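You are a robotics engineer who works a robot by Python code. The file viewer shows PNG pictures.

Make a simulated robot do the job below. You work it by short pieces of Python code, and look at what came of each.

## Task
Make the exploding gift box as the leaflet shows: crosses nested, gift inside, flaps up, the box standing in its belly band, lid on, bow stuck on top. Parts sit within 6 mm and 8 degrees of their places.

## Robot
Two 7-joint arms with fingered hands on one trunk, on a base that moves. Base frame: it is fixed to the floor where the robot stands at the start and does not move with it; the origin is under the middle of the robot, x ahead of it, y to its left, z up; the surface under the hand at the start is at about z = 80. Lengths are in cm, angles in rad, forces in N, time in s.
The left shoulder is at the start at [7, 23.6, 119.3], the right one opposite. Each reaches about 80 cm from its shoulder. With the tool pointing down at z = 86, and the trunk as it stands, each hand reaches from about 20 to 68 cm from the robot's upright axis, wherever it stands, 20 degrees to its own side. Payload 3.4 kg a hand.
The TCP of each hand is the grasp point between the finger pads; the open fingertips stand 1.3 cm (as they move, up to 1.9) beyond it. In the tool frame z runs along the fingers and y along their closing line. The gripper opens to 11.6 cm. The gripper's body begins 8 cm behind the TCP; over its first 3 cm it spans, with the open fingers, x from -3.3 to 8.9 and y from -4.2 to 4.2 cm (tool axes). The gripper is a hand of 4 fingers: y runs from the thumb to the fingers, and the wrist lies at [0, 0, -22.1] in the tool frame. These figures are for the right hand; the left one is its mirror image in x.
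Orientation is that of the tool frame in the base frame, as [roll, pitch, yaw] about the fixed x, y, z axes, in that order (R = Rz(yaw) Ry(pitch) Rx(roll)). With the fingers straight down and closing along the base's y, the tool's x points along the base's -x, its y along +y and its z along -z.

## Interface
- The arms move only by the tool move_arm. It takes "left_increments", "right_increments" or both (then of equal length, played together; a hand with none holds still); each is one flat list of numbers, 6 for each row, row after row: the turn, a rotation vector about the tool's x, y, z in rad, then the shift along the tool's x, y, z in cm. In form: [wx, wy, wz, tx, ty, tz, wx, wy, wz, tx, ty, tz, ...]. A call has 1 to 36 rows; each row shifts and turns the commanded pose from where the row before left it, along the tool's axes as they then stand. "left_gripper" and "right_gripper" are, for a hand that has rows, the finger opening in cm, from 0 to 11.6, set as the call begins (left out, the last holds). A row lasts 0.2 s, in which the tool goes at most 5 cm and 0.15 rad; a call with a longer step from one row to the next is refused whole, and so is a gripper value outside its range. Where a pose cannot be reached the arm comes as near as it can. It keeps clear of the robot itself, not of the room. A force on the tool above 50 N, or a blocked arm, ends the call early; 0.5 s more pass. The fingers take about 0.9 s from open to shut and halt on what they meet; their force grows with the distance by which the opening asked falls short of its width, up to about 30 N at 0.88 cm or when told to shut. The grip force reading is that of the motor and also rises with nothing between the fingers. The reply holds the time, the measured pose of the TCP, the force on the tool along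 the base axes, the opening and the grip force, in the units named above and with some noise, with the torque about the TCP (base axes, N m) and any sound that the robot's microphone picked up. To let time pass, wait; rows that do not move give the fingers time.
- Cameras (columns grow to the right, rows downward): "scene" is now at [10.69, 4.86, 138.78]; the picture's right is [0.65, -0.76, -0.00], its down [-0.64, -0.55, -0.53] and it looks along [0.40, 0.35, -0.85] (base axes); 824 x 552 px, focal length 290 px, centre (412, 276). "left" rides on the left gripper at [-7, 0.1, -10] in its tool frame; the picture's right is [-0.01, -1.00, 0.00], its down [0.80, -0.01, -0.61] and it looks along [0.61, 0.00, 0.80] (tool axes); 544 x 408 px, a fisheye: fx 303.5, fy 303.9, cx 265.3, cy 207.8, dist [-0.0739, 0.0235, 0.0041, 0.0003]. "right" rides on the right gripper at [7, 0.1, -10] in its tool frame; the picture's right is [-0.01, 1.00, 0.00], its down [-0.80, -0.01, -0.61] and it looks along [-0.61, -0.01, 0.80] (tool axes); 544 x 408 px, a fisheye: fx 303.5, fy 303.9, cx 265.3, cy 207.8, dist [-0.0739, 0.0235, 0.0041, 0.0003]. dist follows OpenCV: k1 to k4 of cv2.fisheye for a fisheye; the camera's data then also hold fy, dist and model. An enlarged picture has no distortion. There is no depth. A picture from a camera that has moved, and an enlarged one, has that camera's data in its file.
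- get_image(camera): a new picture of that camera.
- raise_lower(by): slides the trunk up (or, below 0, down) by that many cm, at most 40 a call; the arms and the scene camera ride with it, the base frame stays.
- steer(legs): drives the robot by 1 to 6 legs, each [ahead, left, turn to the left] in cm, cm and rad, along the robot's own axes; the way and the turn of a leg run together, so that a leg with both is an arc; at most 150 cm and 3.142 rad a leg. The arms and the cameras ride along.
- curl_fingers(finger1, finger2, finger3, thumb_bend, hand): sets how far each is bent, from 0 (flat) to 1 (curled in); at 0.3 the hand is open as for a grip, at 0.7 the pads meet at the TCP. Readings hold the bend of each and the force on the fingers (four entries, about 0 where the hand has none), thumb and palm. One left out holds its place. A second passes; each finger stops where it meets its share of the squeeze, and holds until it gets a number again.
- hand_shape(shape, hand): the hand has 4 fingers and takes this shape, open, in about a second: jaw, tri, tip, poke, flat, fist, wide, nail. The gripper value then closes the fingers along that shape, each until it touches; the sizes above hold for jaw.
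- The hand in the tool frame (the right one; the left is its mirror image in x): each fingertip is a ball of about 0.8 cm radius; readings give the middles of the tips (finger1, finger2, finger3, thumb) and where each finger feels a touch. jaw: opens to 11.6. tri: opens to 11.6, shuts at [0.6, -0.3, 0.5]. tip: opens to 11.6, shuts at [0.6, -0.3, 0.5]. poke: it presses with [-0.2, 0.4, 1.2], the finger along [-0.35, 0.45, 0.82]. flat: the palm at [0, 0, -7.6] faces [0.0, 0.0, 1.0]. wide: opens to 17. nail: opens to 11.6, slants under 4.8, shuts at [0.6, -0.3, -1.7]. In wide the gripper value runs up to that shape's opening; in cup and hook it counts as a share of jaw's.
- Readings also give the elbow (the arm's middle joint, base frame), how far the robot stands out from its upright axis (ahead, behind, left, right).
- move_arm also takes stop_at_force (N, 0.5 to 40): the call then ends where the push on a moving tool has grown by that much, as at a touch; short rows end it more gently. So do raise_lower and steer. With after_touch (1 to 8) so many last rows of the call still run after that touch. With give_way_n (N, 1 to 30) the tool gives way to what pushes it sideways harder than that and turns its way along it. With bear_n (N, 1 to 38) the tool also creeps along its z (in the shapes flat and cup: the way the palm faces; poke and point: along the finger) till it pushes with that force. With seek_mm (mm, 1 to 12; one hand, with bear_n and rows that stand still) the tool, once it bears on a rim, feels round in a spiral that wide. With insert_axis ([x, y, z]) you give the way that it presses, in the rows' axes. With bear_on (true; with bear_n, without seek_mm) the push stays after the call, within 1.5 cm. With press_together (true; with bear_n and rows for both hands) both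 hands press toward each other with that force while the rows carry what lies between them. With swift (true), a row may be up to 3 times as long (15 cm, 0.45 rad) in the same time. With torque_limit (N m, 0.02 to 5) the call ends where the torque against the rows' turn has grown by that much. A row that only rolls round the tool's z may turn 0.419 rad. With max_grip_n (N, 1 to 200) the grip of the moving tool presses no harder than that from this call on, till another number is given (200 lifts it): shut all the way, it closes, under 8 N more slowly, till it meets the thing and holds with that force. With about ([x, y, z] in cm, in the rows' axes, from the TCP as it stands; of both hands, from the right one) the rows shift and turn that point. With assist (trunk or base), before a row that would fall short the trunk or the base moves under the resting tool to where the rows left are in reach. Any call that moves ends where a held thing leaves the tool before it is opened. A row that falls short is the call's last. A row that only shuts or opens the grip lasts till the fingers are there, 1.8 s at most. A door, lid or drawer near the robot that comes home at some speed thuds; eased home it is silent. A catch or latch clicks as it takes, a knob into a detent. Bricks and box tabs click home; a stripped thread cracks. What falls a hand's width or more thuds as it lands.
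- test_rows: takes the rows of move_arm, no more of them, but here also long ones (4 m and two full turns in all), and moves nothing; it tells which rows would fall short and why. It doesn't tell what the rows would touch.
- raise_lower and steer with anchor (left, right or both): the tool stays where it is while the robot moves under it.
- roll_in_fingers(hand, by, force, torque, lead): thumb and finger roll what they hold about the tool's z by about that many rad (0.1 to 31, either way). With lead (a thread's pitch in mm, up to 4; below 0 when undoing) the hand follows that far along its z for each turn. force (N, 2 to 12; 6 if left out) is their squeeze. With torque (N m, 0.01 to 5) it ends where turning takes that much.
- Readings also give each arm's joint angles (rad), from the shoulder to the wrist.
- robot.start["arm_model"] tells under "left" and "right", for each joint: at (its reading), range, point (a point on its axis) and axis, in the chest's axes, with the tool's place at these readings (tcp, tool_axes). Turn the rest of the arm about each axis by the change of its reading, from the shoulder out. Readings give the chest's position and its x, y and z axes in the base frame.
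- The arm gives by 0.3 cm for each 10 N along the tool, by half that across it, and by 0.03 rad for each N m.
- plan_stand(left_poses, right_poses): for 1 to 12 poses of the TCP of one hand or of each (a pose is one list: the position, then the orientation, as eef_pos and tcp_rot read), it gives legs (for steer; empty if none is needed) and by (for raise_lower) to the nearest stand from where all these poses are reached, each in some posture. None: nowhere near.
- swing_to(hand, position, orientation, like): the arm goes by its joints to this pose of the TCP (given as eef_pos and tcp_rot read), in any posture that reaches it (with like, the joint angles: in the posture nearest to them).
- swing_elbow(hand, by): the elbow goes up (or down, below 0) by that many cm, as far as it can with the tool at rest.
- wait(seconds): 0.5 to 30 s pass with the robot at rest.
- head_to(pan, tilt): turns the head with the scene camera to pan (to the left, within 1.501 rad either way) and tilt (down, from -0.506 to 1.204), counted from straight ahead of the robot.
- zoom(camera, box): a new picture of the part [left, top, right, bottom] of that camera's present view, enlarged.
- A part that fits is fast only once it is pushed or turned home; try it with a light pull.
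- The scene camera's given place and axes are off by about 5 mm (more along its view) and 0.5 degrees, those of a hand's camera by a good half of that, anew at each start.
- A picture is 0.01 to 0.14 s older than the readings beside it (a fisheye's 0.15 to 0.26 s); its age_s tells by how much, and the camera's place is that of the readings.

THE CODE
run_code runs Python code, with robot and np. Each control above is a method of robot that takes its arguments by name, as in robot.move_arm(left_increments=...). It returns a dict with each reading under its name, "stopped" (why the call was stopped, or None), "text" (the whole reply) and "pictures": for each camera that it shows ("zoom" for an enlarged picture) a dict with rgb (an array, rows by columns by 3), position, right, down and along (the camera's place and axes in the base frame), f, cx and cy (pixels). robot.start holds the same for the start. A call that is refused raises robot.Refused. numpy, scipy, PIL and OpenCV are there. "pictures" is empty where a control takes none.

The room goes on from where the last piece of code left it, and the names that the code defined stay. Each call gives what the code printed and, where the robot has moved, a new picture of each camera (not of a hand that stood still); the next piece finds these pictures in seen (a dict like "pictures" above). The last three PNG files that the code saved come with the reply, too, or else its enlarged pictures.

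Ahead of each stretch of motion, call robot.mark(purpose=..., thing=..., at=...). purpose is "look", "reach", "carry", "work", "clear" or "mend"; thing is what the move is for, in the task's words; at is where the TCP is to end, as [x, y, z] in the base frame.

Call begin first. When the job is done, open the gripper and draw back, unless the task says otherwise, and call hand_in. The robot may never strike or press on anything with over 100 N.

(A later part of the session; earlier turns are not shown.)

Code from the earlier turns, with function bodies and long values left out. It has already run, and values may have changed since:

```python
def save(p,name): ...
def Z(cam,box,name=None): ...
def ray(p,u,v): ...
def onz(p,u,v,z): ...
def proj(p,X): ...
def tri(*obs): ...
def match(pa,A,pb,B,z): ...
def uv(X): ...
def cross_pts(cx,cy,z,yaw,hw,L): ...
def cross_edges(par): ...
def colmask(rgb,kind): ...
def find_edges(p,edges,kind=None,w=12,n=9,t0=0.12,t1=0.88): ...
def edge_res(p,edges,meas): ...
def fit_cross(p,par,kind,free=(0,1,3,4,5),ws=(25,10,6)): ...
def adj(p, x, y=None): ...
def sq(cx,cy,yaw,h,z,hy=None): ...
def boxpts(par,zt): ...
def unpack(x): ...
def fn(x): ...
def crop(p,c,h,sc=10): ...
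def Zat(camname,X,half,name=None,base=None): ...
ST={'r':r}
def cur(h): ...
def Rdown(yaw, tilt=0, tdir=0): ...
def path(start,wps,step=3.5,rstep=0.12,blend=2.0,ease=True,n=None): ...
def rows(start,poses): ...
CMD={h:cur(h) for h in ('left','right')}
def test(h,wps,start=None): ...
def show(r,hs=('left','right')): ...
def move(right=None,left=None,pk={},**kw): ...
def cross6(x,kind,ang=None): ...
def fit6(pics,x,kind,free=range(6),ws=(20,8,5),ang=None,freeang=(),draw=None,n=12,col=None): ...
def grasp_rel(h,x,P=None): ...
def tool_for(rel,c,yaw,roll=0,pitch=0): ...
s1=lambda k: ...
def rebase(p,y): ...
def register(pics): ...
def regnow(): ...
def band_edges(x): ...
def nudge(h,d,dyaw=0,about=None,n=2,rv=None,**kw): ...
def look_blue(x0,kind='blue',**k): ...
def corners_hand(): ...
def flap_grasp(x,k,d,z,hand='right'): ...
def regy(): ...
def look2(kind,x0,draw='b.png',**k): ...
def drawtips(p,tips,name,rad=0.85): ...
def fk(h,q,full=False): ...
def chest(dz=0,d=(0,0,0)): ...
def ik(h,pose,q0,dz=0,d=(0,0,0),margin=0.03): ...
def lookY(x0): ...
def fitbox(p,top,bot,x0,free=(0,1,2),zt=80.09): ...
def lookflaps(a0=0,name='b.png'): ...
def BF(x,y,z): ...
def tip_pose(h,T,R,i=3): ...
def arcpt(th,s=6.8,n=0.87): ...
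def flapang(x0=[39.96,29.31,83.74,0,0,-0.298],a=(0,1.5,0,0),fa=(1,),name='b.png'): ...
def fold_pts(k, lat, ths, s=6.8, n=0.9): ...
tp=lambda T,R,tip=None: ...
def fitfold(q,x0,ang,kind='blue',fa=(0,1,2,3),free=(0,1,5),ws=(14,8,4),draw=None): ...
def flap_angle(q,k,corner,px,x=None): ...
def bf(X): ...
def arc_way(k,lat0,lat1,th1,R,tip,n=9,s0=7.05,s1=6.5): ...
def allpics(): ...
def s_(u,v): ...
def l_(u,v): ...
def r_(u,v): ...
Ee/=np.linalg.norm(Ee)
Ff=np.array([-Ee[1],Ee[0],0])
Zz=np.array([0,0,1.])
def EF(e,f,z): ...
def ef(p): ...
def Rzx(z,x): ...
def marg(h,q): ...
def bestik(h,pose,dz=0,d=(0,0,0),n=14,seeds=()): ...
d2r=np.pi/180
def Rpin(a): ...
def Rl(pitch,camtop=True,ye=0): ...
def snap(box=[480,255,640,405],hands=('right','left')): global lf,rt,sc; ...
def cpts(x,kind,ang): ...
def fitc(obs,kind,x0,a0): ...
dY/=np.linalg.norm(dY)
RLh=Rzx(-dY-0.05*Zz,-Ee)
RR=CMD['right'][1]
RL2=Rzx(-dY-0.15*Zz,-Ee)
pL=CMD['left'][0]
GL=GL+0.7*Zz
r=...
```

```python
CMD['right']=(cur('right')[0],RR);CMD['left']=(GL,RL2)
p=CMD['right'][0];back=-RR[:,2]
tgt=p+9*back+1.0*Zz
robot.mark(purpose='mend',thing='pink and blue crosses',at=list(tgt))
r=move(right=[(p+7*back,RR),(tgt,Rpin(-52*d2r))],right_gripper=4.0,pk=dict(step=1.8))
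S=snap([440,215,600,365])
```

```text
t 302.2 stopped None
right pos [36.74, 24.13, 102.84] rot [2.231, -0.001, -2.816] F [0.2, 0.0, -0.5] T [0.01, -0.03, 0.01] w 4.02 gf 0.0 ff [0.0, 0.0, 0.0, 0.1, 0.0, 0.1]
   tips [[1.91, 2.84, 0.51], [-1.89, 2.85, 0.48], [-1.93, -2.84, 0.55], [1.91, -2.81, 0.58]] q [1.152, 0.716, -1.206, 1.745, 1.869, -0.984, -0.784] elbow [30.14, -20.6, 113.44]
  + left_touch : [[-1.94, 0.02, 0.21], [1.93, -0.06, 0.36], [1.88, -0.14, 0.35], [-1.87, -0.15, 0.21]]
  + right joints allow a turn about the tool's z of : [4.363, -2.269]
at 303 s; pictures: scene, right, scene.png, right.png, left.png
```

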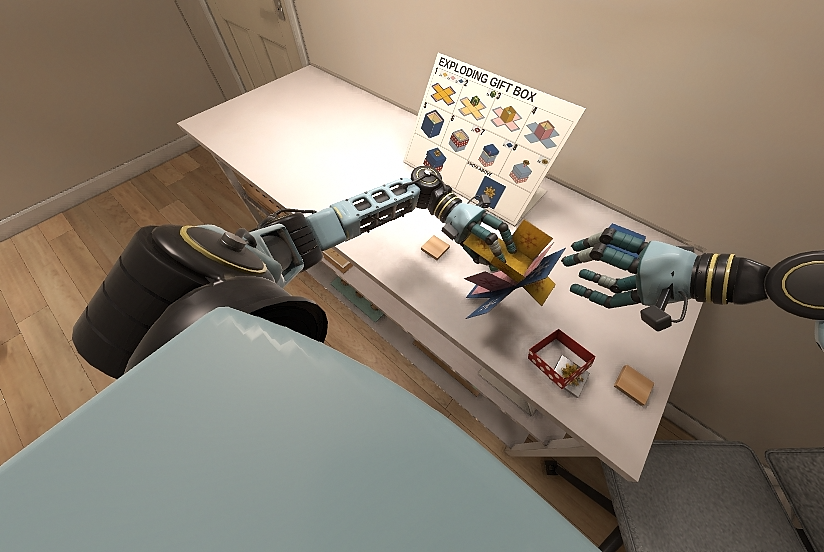

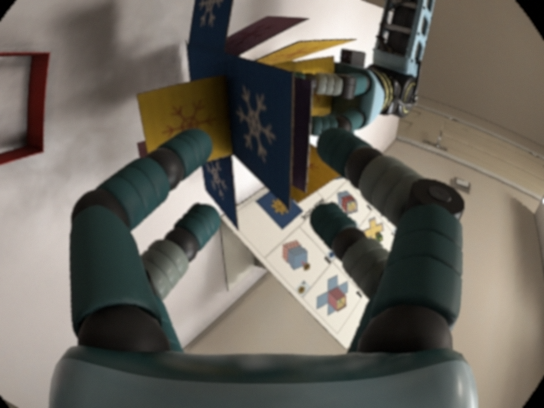

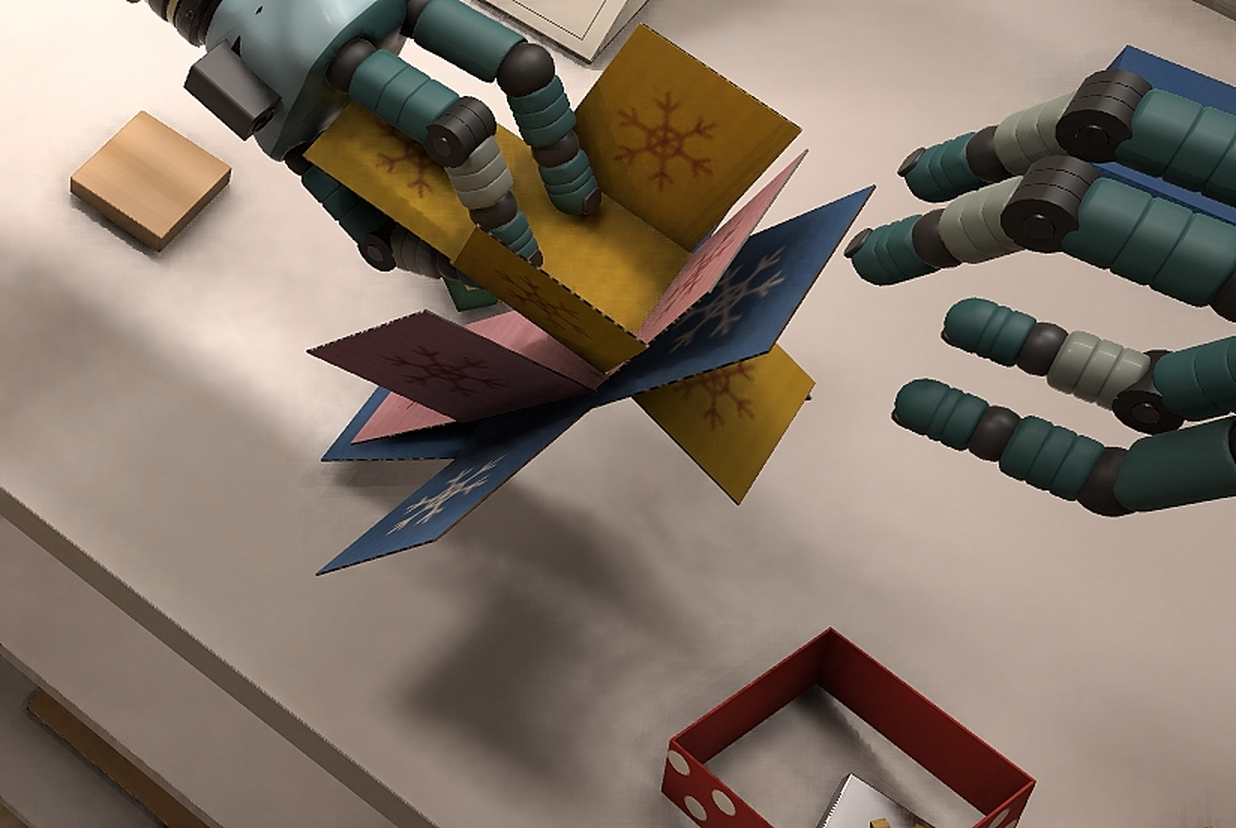

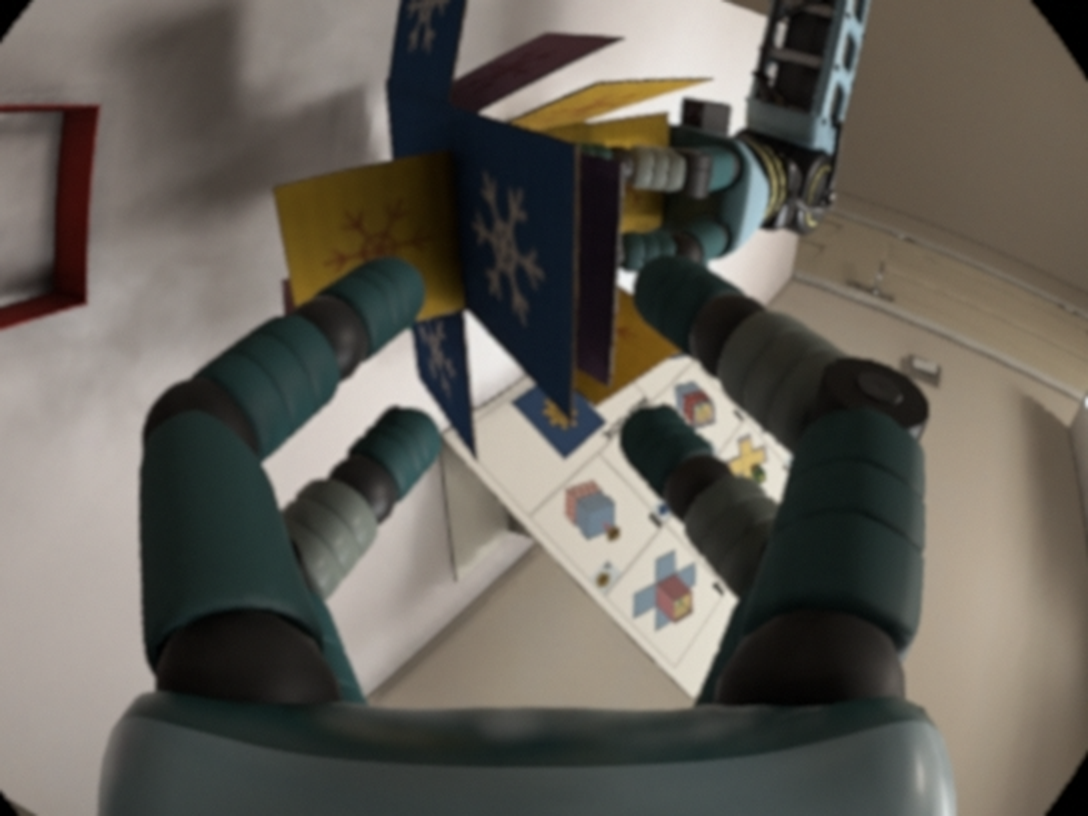

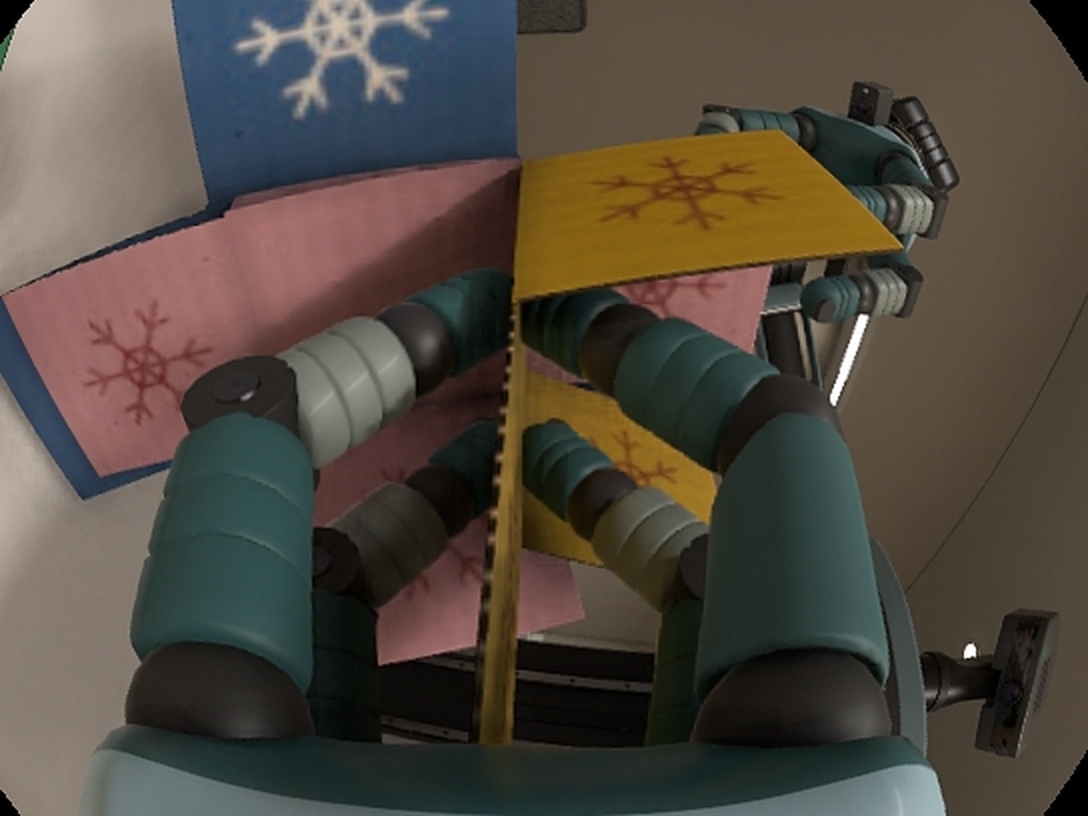

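```python
pts={'Y2 tB':[s_(738,504),r_(275,189)],'Y2 tD':[s_(815,383),r_(300,335)],'slot B':[s_(633,396),r_(451,152)],'slot D':[s_(691,250),l_(521,163),r_(464,310)],
'B2 tB':[s_(769,351),r_(577,144)],'B2 tD':[s_(875,185),r_(571,420)],'P2 tD':[s_(807,149),r_(610,385)],'P2 tB':[s_(712,290),r_(620,159)],
'PD tip':[s_(811,399),r_(283,280)],'B CB':[s_(592,408),r_(450,105)],'BA tB':[s_(321,461),l_(84,499)],'BB tA':[s_(316,575)]}
for k,o_ in pts.items():
    if len(o_)>1: X,e=tri(*o_);print(k,ef(X),e)
```

```text
Y2 tB [40.05 11.9  92.14] [0.04, 0.04]
Y2 tD [45.62 11.88 92.39] [0.29, 0.29]
slot B [39.66 16.7  95.13] [0.27, 0.27]
slot D [46.29 17.88 94.56] [0.17, 0.26, 0.2]
B2 tB [ 38.39  14.14 101.85] [0.03, 0.03]
B2 tD [ 46.15  14.31 101.8 ] [0.03, 0.03]
P2 tD [ 46.23  16.56 101.71] [0.03, 0.03]
P2 tB [ 39.21  16.38 101.76] [0.07, 0.07]
PD tip [43.39 11.53 93.53] [0.83, 0.83]
B CB [38.36 17.45 94.69] [0.01, 0.01]
BA tB [38.35 25.18 81.23] [0.45, 0.45]
at 303 s; pictures: none, as the robot has not moved
```

```python
slot=EF(42.55,17.5,94.7)
def bdir(a): return -np.sin(a*d2r)*Ff+np.cos(a*d2r)*Zz
def ndir(a): return np.cos(a*d2r)*Ff+np.sin(a*d2r)*Zz
R60=Rpin(-60*d2r)
W=[(slot+8.5*bdir(60)+0.4*ndir(60),R60),(slot+3.0*bdir(60)+0.3*ndir(60),R60)]
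test('right',W)
robot.mark(purpose='mend',thing='tangled flaps',at=list(W[-1][0]))
r=move(right=W[:1],right_gripper=11.6,max_grip_n=200,pk=dict(n=5))
r=move(right=W[1:],pk=dict(step=1.5),stop_at_force=8)
S=snap([440,215,600,365])
```

```text
every row is in reach
right fingertips at the last pose, as now bent (base frame): [[33.1, 29.1, 98.6], [36.7, 30.3, 98.6], [37.6, 27.6, 93.7], [34.0, 26.4, 93.7]]
t 309.0 stopped None
right pos [36.92, 23.47, 99.18] rot [2.101, 0.001, -2.818] F [0.1, 0.0, 0.3] T [0.01, 0.0, 0.01] w 11.49 gf 0.0 ff [0.1, 0.0, 0.0, 0.0, 0.0, 0.0]
   tips [[1.87, 6.49, 0.5], [-1.85, 6.45, 0.4], [-1.91, -6.63, 0.49], [1.83, -6.61, 0.39]] q [0.993, 0.745, -1.176, 1.705, 1.983, -0.883, -1.018] elbow [28.55, -21.84, 111.03]
  + left_touch : [[-1.9, 0.02, 0.22], [1.89, -0.12, 0.47], [1.87, -0.08, 0.25], [-1.93, -0.1, 0.15]]
  + right joints allow a turn about the tool's z of : [4.538, -1.92]
t 312.0 stopped None
right pos [35.59, 27.96, 96.47] rot [2.101, -0.001, -2.819] F [0.1, -0.1, -0.7] T [0.0, 0.01, 0.0] w 11.49 gf 0.1 ff [0.0, 0.0, 0.0, 0.0, 0.2, 0.0]
   tips [[1.87, 6.49, 0.5], [-1.85, 6.45, 0.4], [-1.91, -6.63, 0.49], [1.83, -6.61, 0.39]] q [0.977, 0.602, -1.229, 1.623, 1.892, -0.817, -0.986] elbow [29.08, -18.03, 109.03]
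  + left_touch : [[-1.93, 0.04, 0.31], [1.98, -0.07, 0.39], [1.91, -0.23, 0.3], [-1.9, -0.12, 0.23]]
  + right joints allow a turn about the tool's z of : [4.538, -1.92]
at 313 s; pictures: scene, right, scene.png, right.png, left.png
```

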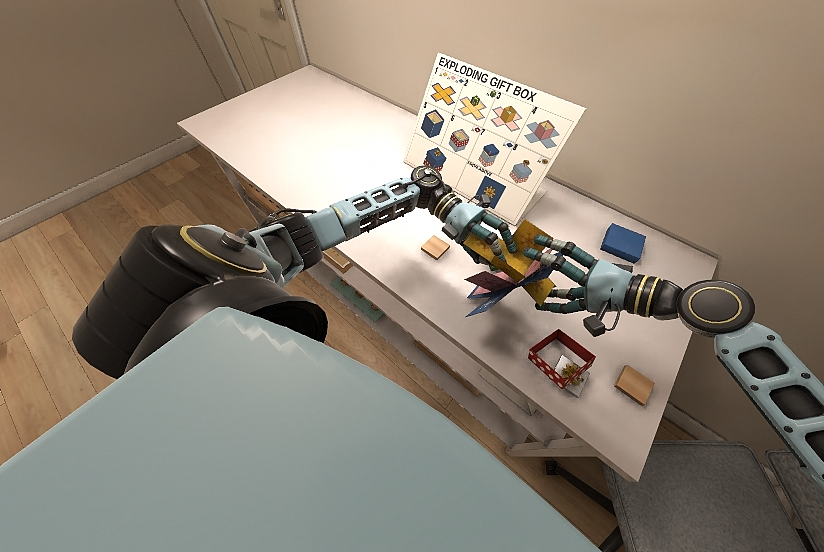

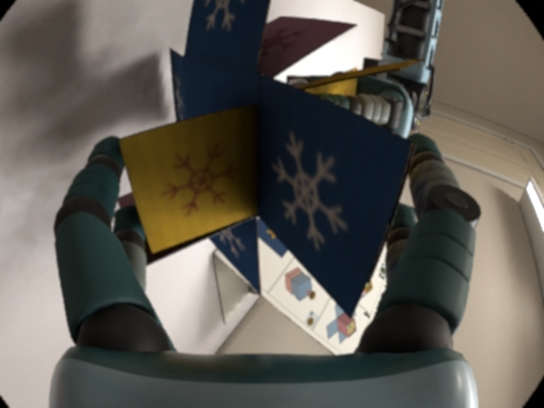

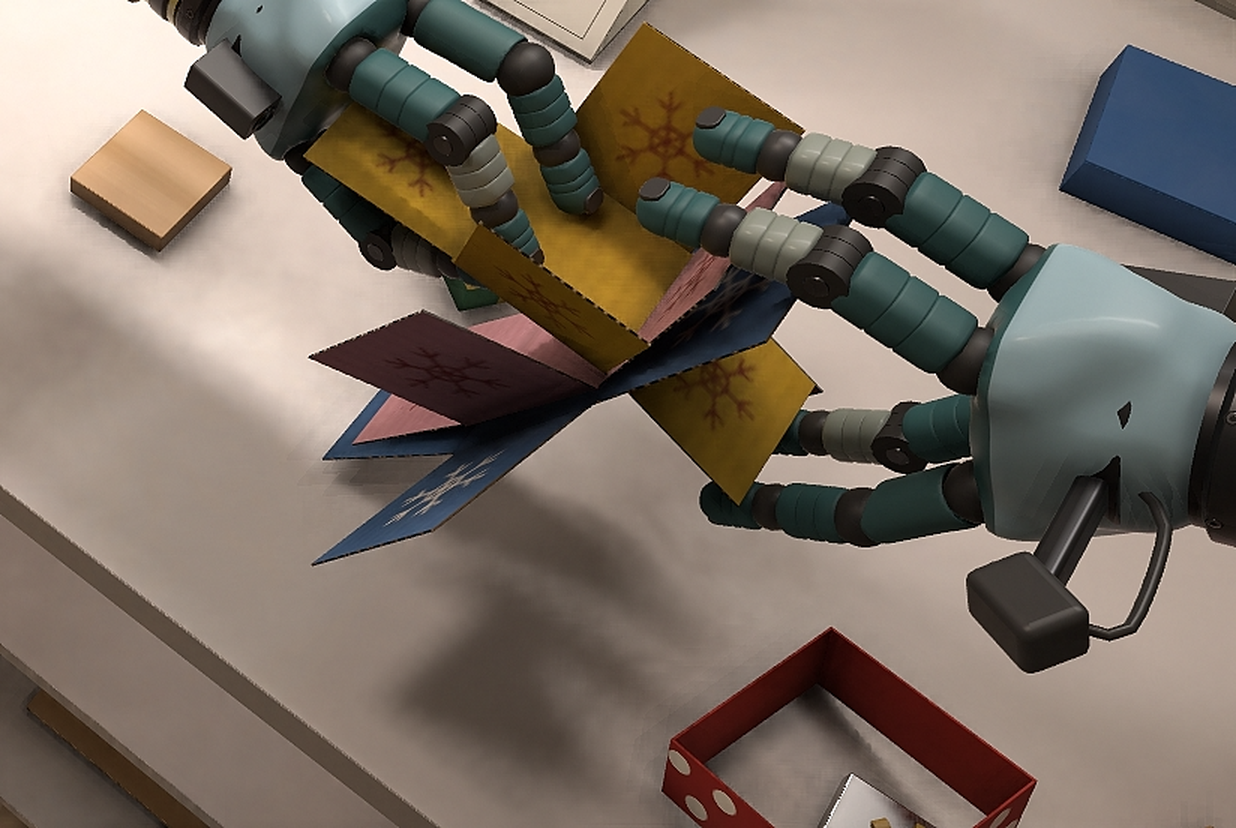

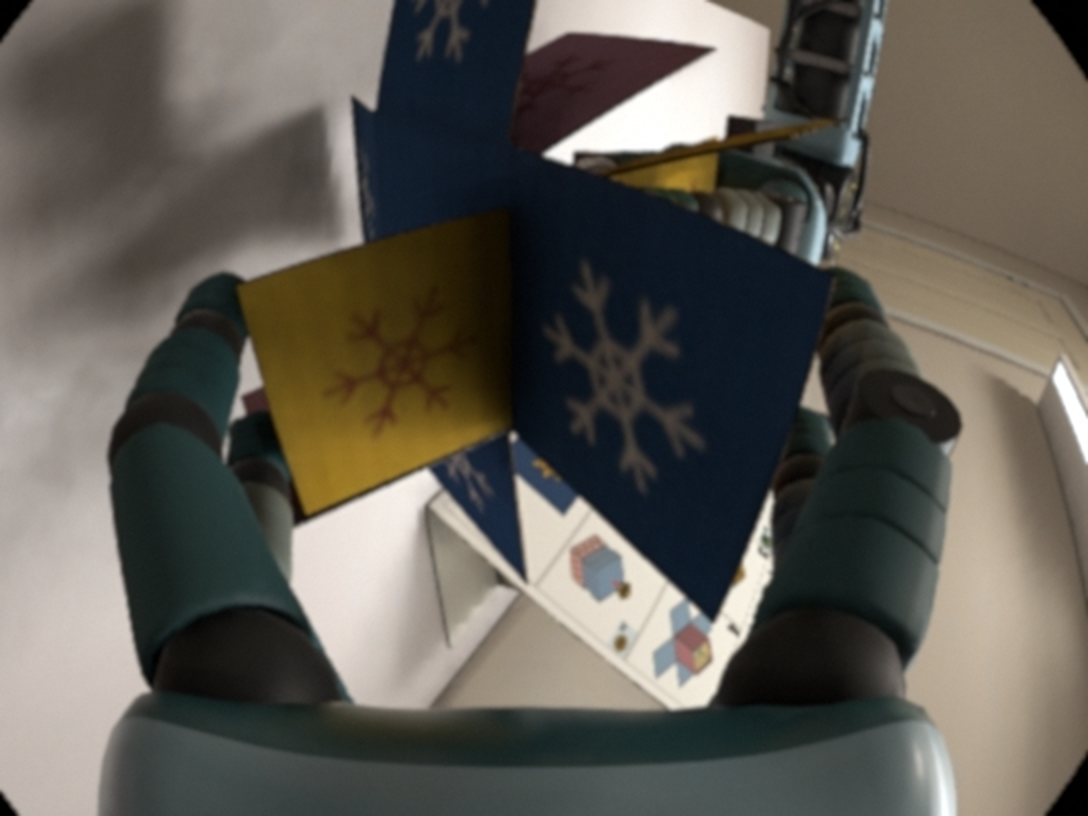

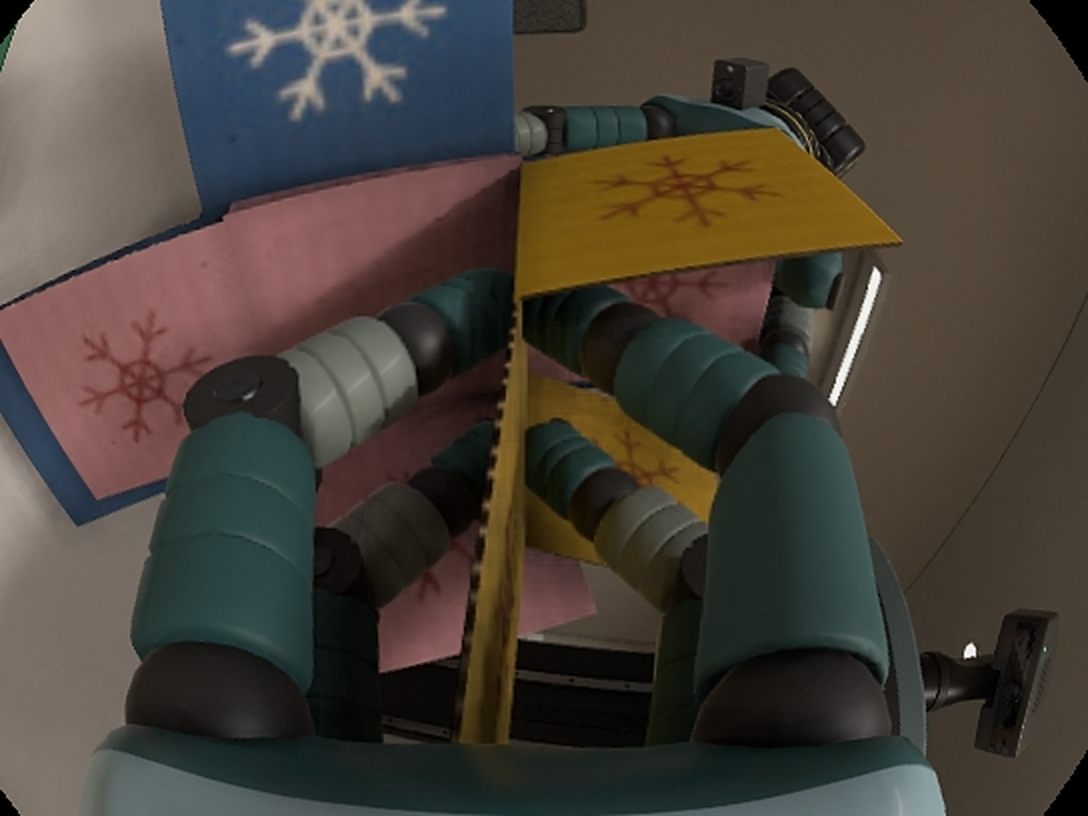

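```python
R48=Rpin(-48*d2r)
G3=slot+4.0*bdir(46)
robot.mark(purpose='mend',thing='tangled flaps',at=list(G3))
r=move(right=[(G3,R48)],right_gripper=0,pk=dict(n=7));show(r,('left',))
S=snap([440,215,600,365])
```

```text
t 315.4 stopped None
right pos [35.38, 28.19, 97.49] rot [2.295, -0.003, -2.821] F [-6.4, 16.8, -1.5] T [0.16, 0.17, 0.01] w 3.57 gf 30.1 ff [54.3, 48.8, 44.3, 0.0, 40.4, 0.0]
   tips [[1.91, 1.81, 0.14], [-1.91, 1.93, 0.1], [-1.89, -1.86, 0.08], [1.87, -1.87, 0.07]] q [1.157, 0.572, -1.342, 1.655, 1.749, -0.897, -0.73] elbow [30.89, -16.52, 112.58]
  + left_touch : [[-1.81, -0.01, 0.13], [1.94, 0.0, 0.27], [1.82, -0.18, 0.56], [-1.86, -0.31, 0.43]]
  + right_touch : [[1.95, 3.41, -5.12], [-1.85, 3.51, -4.98], [-1.86, -3.3, -2.91], [1.88, -3.21, -2.79]]
  + right joints allow a turn about the tool's z of : [4.363, -2.269]
t 315.4 stopped None
left pos [33.59, 34.86, 95.34] rot [-1.715, -0.012, -2.915] F [5.9, -16.3, 1.2] T [-0.09, -0.14, 0.1] w 0.33 gf 13.6 ff [6.2, 12.2, 11.5, 0.1, 9.0, 0.0]
   tips [[-1.89, 0.52, 0.21], [1.9, 0.55, 0.4], [1.85, -0.63, 0.47], [-1.91, -0.92, 0.32]] q [0.485, 0.672, -0.562, 1.314, -0.906, 1.395, -1.618] elbow [-1.18, 52.2, 103.24]
  + left_touch : [[-1.81, -0.01, 0.13], [1.94, 0.0, 0.27], [1.82, -0.18, 0.56], [-1.86, -0.31, 0.43]]
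  + right_touch : [[1.95, 3.41, -5.12], [-1.85, 3.51, -4.98], [-1.86, -3.3, -2.91], [1.88, -3.21, -2.79]]
  + right joints allow a turn about the tool's z of : [4.363, -2.269]
at 316 s; pictures: scene, right, left, scene.png, right.png, left.png
```

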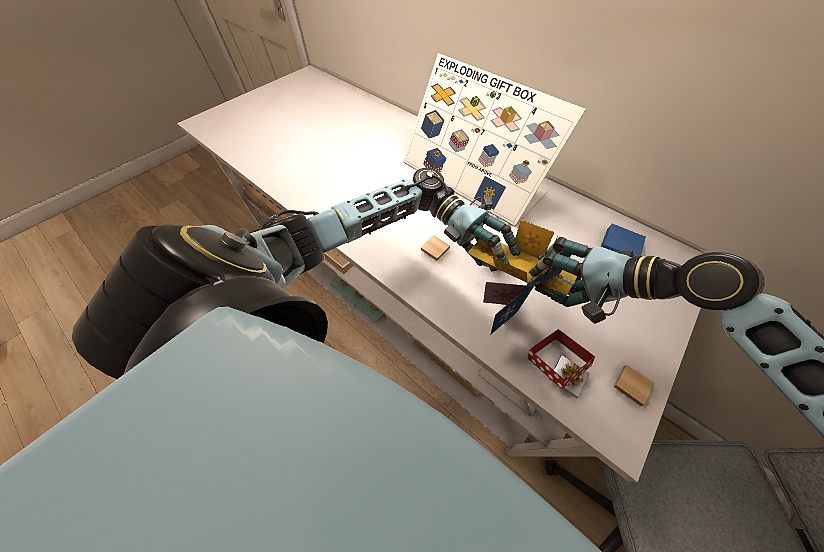

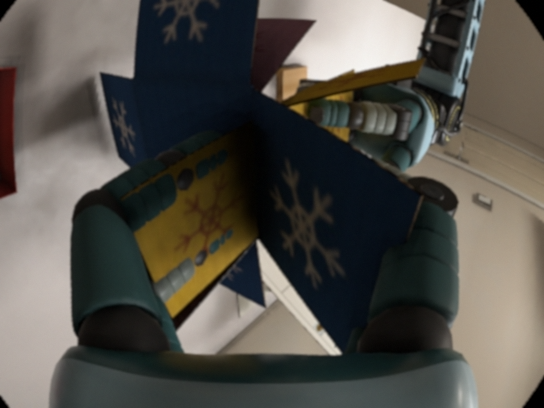

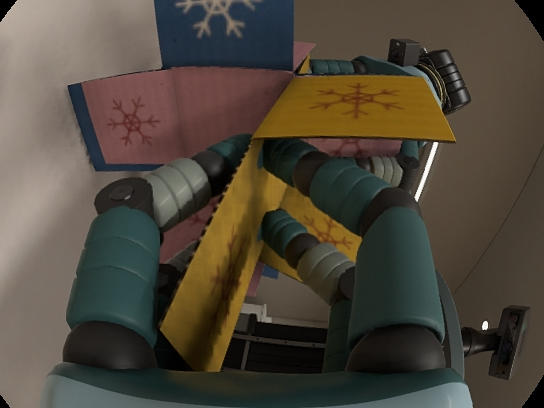

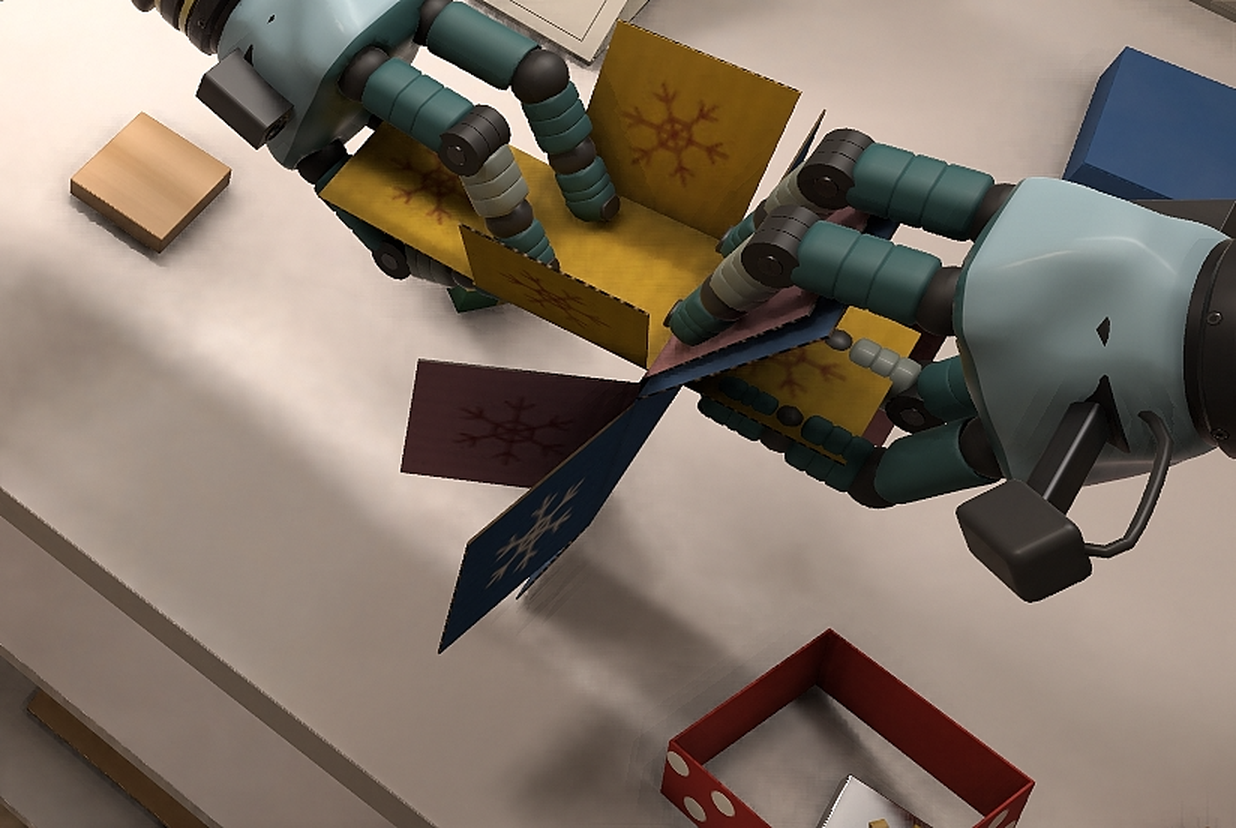

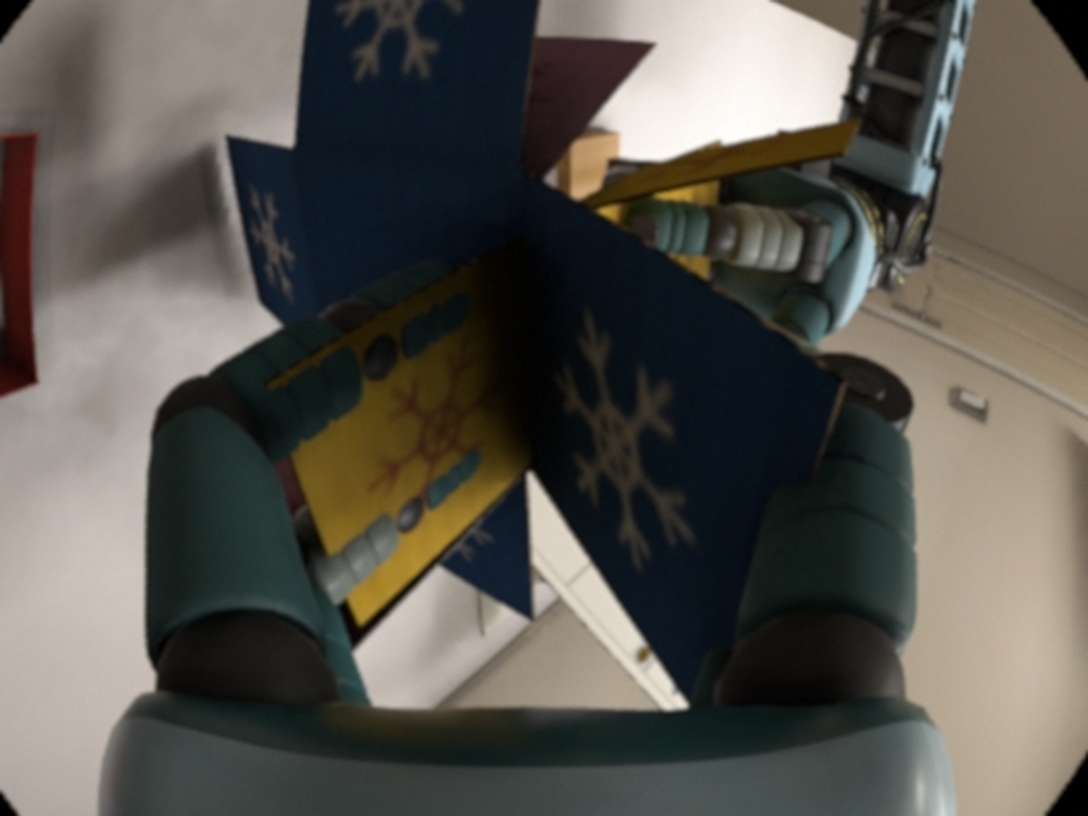

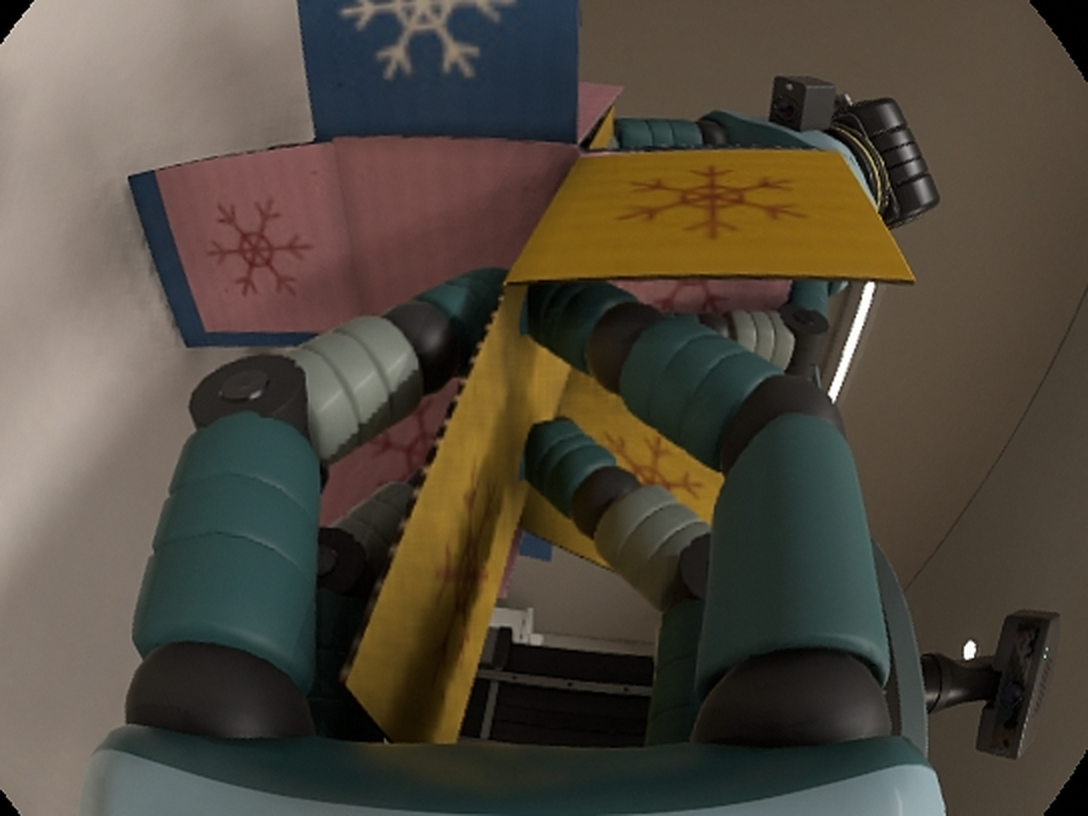

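```python
robot.mark(purpose='mend',thing='tangled flaps',at=list(GL-1.0*dY))
GL=GL-1.0*dY
r=move(left=[(GL,RL2)],pk=dict(n=2))
for i in range(6):
    r=robot.wait(seconds=0.7);ST['r']=r
    print(r['clock'],r['right_grip_width'],r['right_finger forces'],r['right_mean force'],r['right_torque'],r['left_finger forces'],r.get('sound'))
S=snap([440,215,600,365])
```

```text
t 317.8 stopped None
left pos [33.81, 34.13, 95.11] rot [-1.719, -0.013, -2.912] F [2.3, -4.7, -1.3] T [-0.27, -0.07, 0.02] w 0.26 gf 14.0 ff [10.0, 13.9, 11.7, 0.0, 9.3, 0.0]
   tips [[-1.92, 0.64, 0.24], [1.94, 0.59, 0.5], [1.88, -0.52, 0.29], [-1.93, -0.59, 0.22]] q [0.483, 0.661, -0.571, 1.319, -0.916, 1.377, -1.614] elbow [-1.32, 51.78, 102.92]
  + left_touch : [[-1.79, 0.09, 0.1], [1.83, 0.22, 0.27], [1.74, 0.02, 0.57], [-1.92, -0.11, 0.37]]
  + right_touch : [[1.87, 3.51, -5.09], [-1.99, 3.52, -5.18], [-1.9, -3.68, -3.23], [1.84, -3.73, -3.18]]
  + left joints allow a turn about the tool's z of : [1.396, -5.061]
318.7 3.88 [53.4, 55.5, 51.4, 0.0, 53.1, 0.1] [-4.02, 5.76, 4.04] [0.49, 0.17, 0.17] [11.1, 13.8, 11.0, 0.1, 8.3, 0.0] None
319.7 3.9 [68.6, 71.1, 65.7, 0.0, 71.2, 0.1] [-3.4, 4.56, 4.13] [0.28, 0.19, 0.11] [10.2, 14.0, 12.2, 0.0, 9.8, 0.1] None
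320.6 3.88 [39.7, 40.5, 42.0, 0.1, 45.5, 0.0] [-3.04, 3.36, 4.61] [-0.16, 0.04, 0.09] [12.2, 15.1, 10.7, 0.0, 9.9, 0.0] None
321.5 3.76 [71.6, 65.0, 68.3, 0.1, 69.5, 0.1] [-1.91, 2.08, 2.47] [0.45, 0.24, 0.08] [11.7, 16.1, 10.9, 0.0, 10.6, 0.0] None
322.4 3.84 [61.5, 60.9, 57.9, 0.0, 62.2, 0.0] [-2.53, 3.2, 5.79] [0.17, 0.21, 0.09] [10.1, 14.0, 12.2, 0.0, 11.5, 0.0] None
323.3 3.91 [68.0, 65.7, 63.2, 0.0, 66.8, 0.0] [-1.97, 3.26, 5.64] [0.48, 0.25, 0.06] [11.2, 15.2, 10.4, 0.0, 9.7, 0.0] None
at 324 s; pictures: scene, right, left, scene.png, right.png, left.png
```

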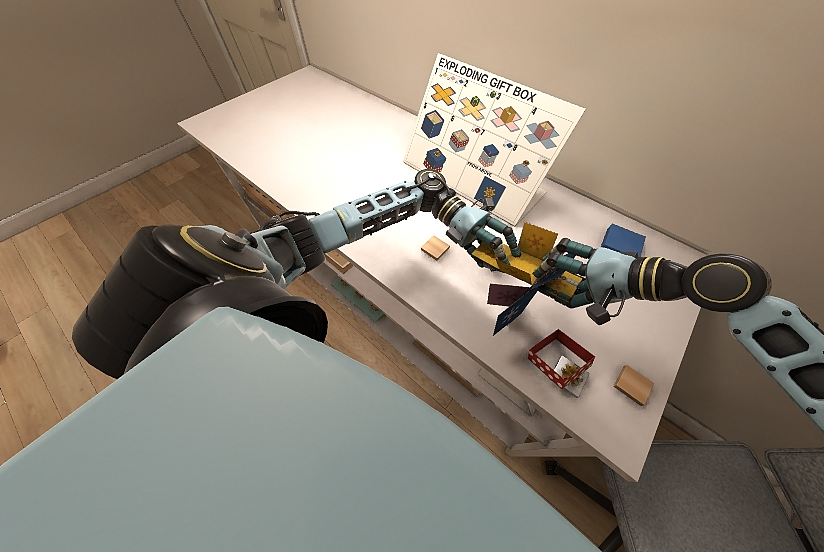

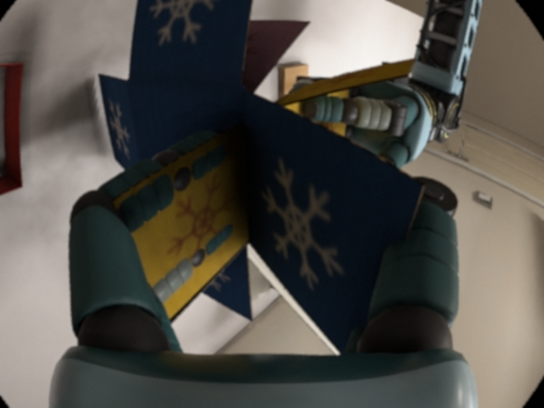

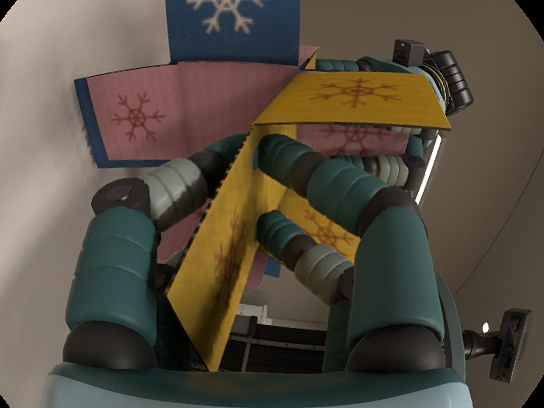

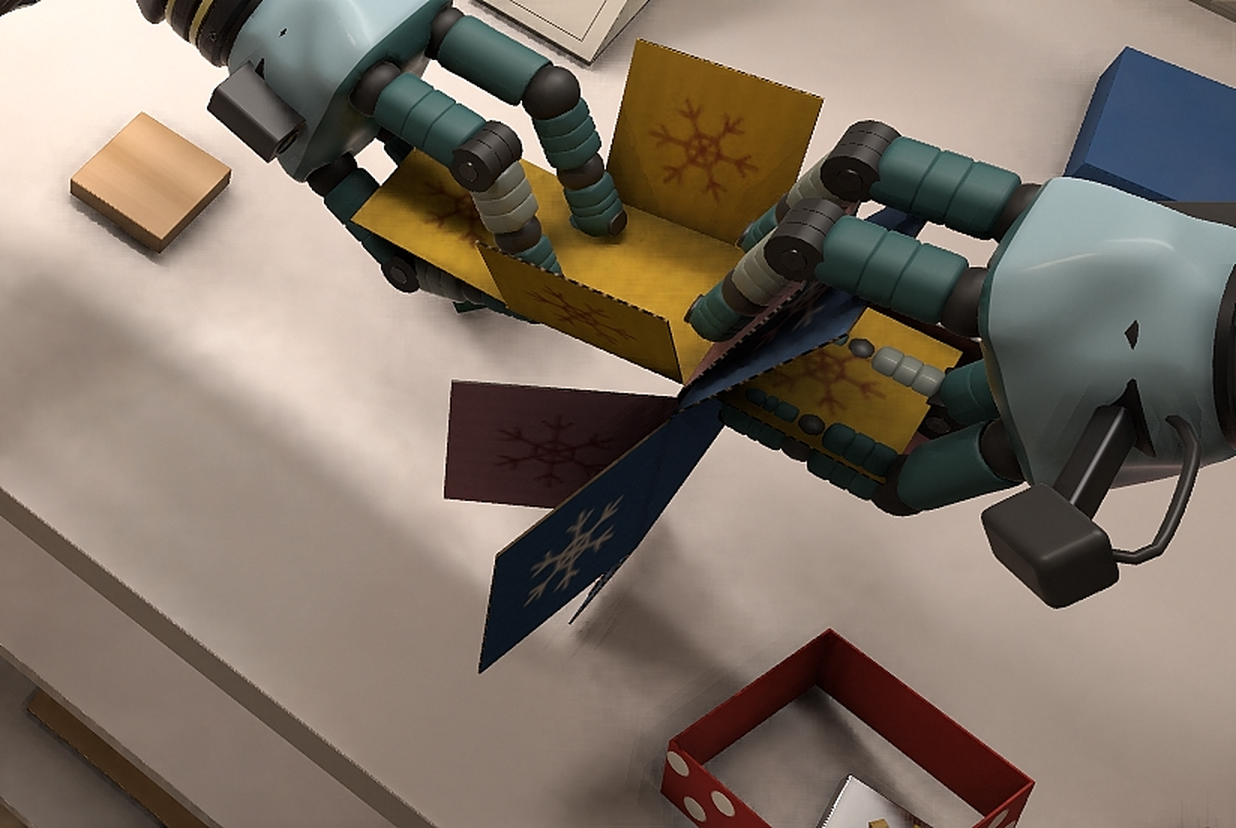

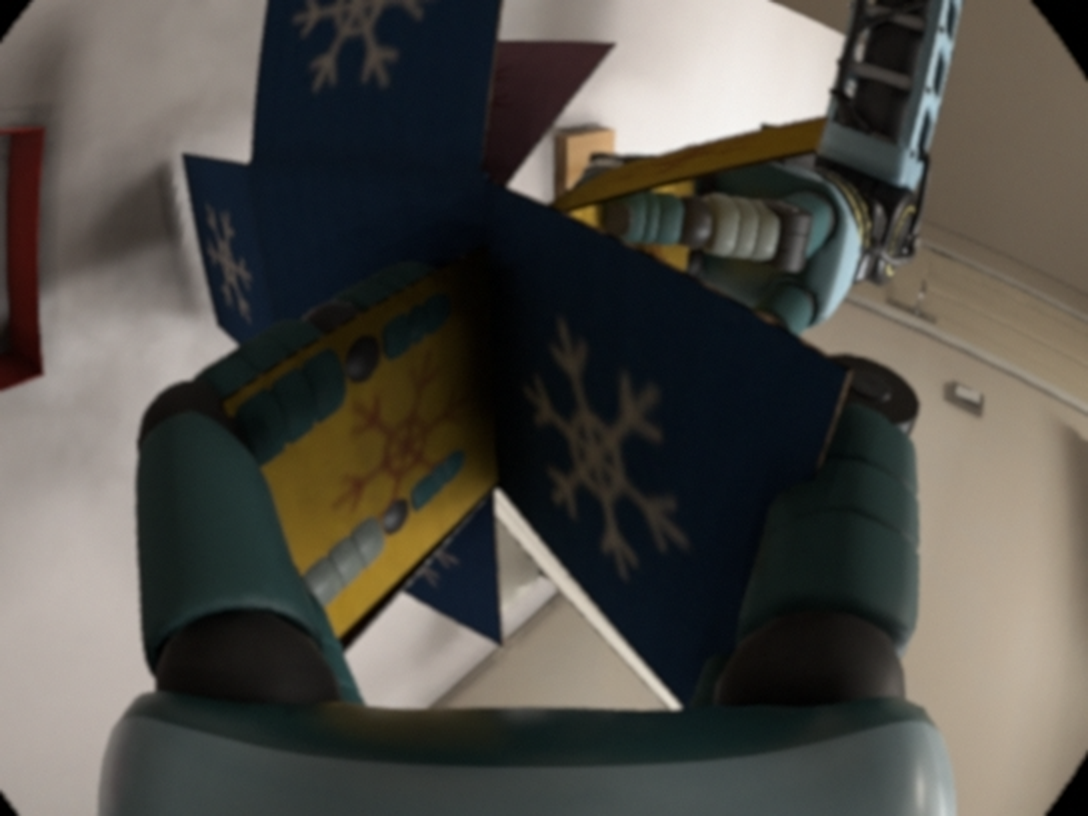

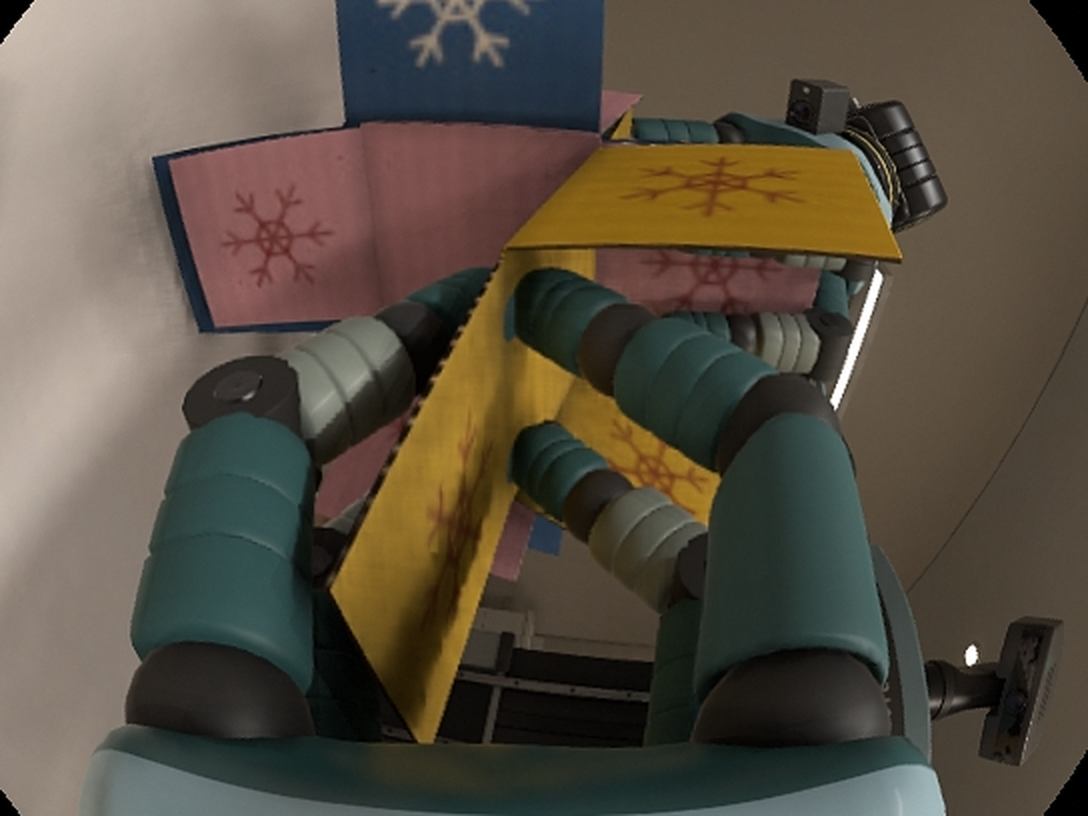

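```python
robot.mark(purpose='mend',thing='tangled flaps',at=list(slot+5*bdir(55)))
r=move(right=[(slot-1.0*dY+4.5*bdir(55),Rpin(-55*d2r))],right_gripper=11.6,pk=dict(n=5));show(r,('left',))
S=snap([440,215,600,365])
```

```text
t 326.4 stopped None
right pos [36.36, 25.06, 97.31] rot [2.195, 0.002, -2.814] F [0.2, -0.4, -0.1] T [0.01, -0.01, 0.03] w 11.55 gf 0.0 ff [0.0, 0.1, 0.0, 0.1, 0.0, 0.1]
   tips [[1.98, 6.76, 0.47], [-1.87, 6.74, 0.45], [-1.96, -6.7, 0.47], [1.77, -6.56, 0.42]] q [1.049, 0.681, -1.258, 1.681, 1.868, -0.88, -0.916] elbow [29.56, -19.86, 111.01]
  + left_touch : [[-1.93, -0.08, 0.1], [1.95, -0.12, 0.38], [1.96, -0.21, 0.42], [-1.91, -0.22, 0.16]]
  + right joints allow a turn about the tool's z of : [4.363, -2.094]
t 326.4 stopped None
left pos [33.66, 34.23, 95.33] rot [-1.719, -0.015, -2.913] F [1.0, 1.0, -0.7] T [0.03, -0.04, 0.01] w 0.42 gf 13.8 ff [9.8, 12.7, 12.5, 0.1, 9.6, 0.0]
   tips [[-1.94, 0.53, 0.24], [1.8, 0.36, 0.42], [1.87, -0.76, 0.48], [-1.83, -0.66, 0.15]] q [0.485, 0.667, -0.567, 1.319, -0.913, 1.382, -1.611] elbow [-1.35, 52.11, 103.06]
  + left_touch : [[-1.93, -0.08, 0.1], [1.95, -0.12, 0.38], [1.96, -0.21, 0.42], [-1.91, -0.22, 0.16]]
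  + right joints allow a turn about the tool's z of : [4.363, -2.094]
at 327 s; pictures: scene, right, scene.png, right.png, left.png
```

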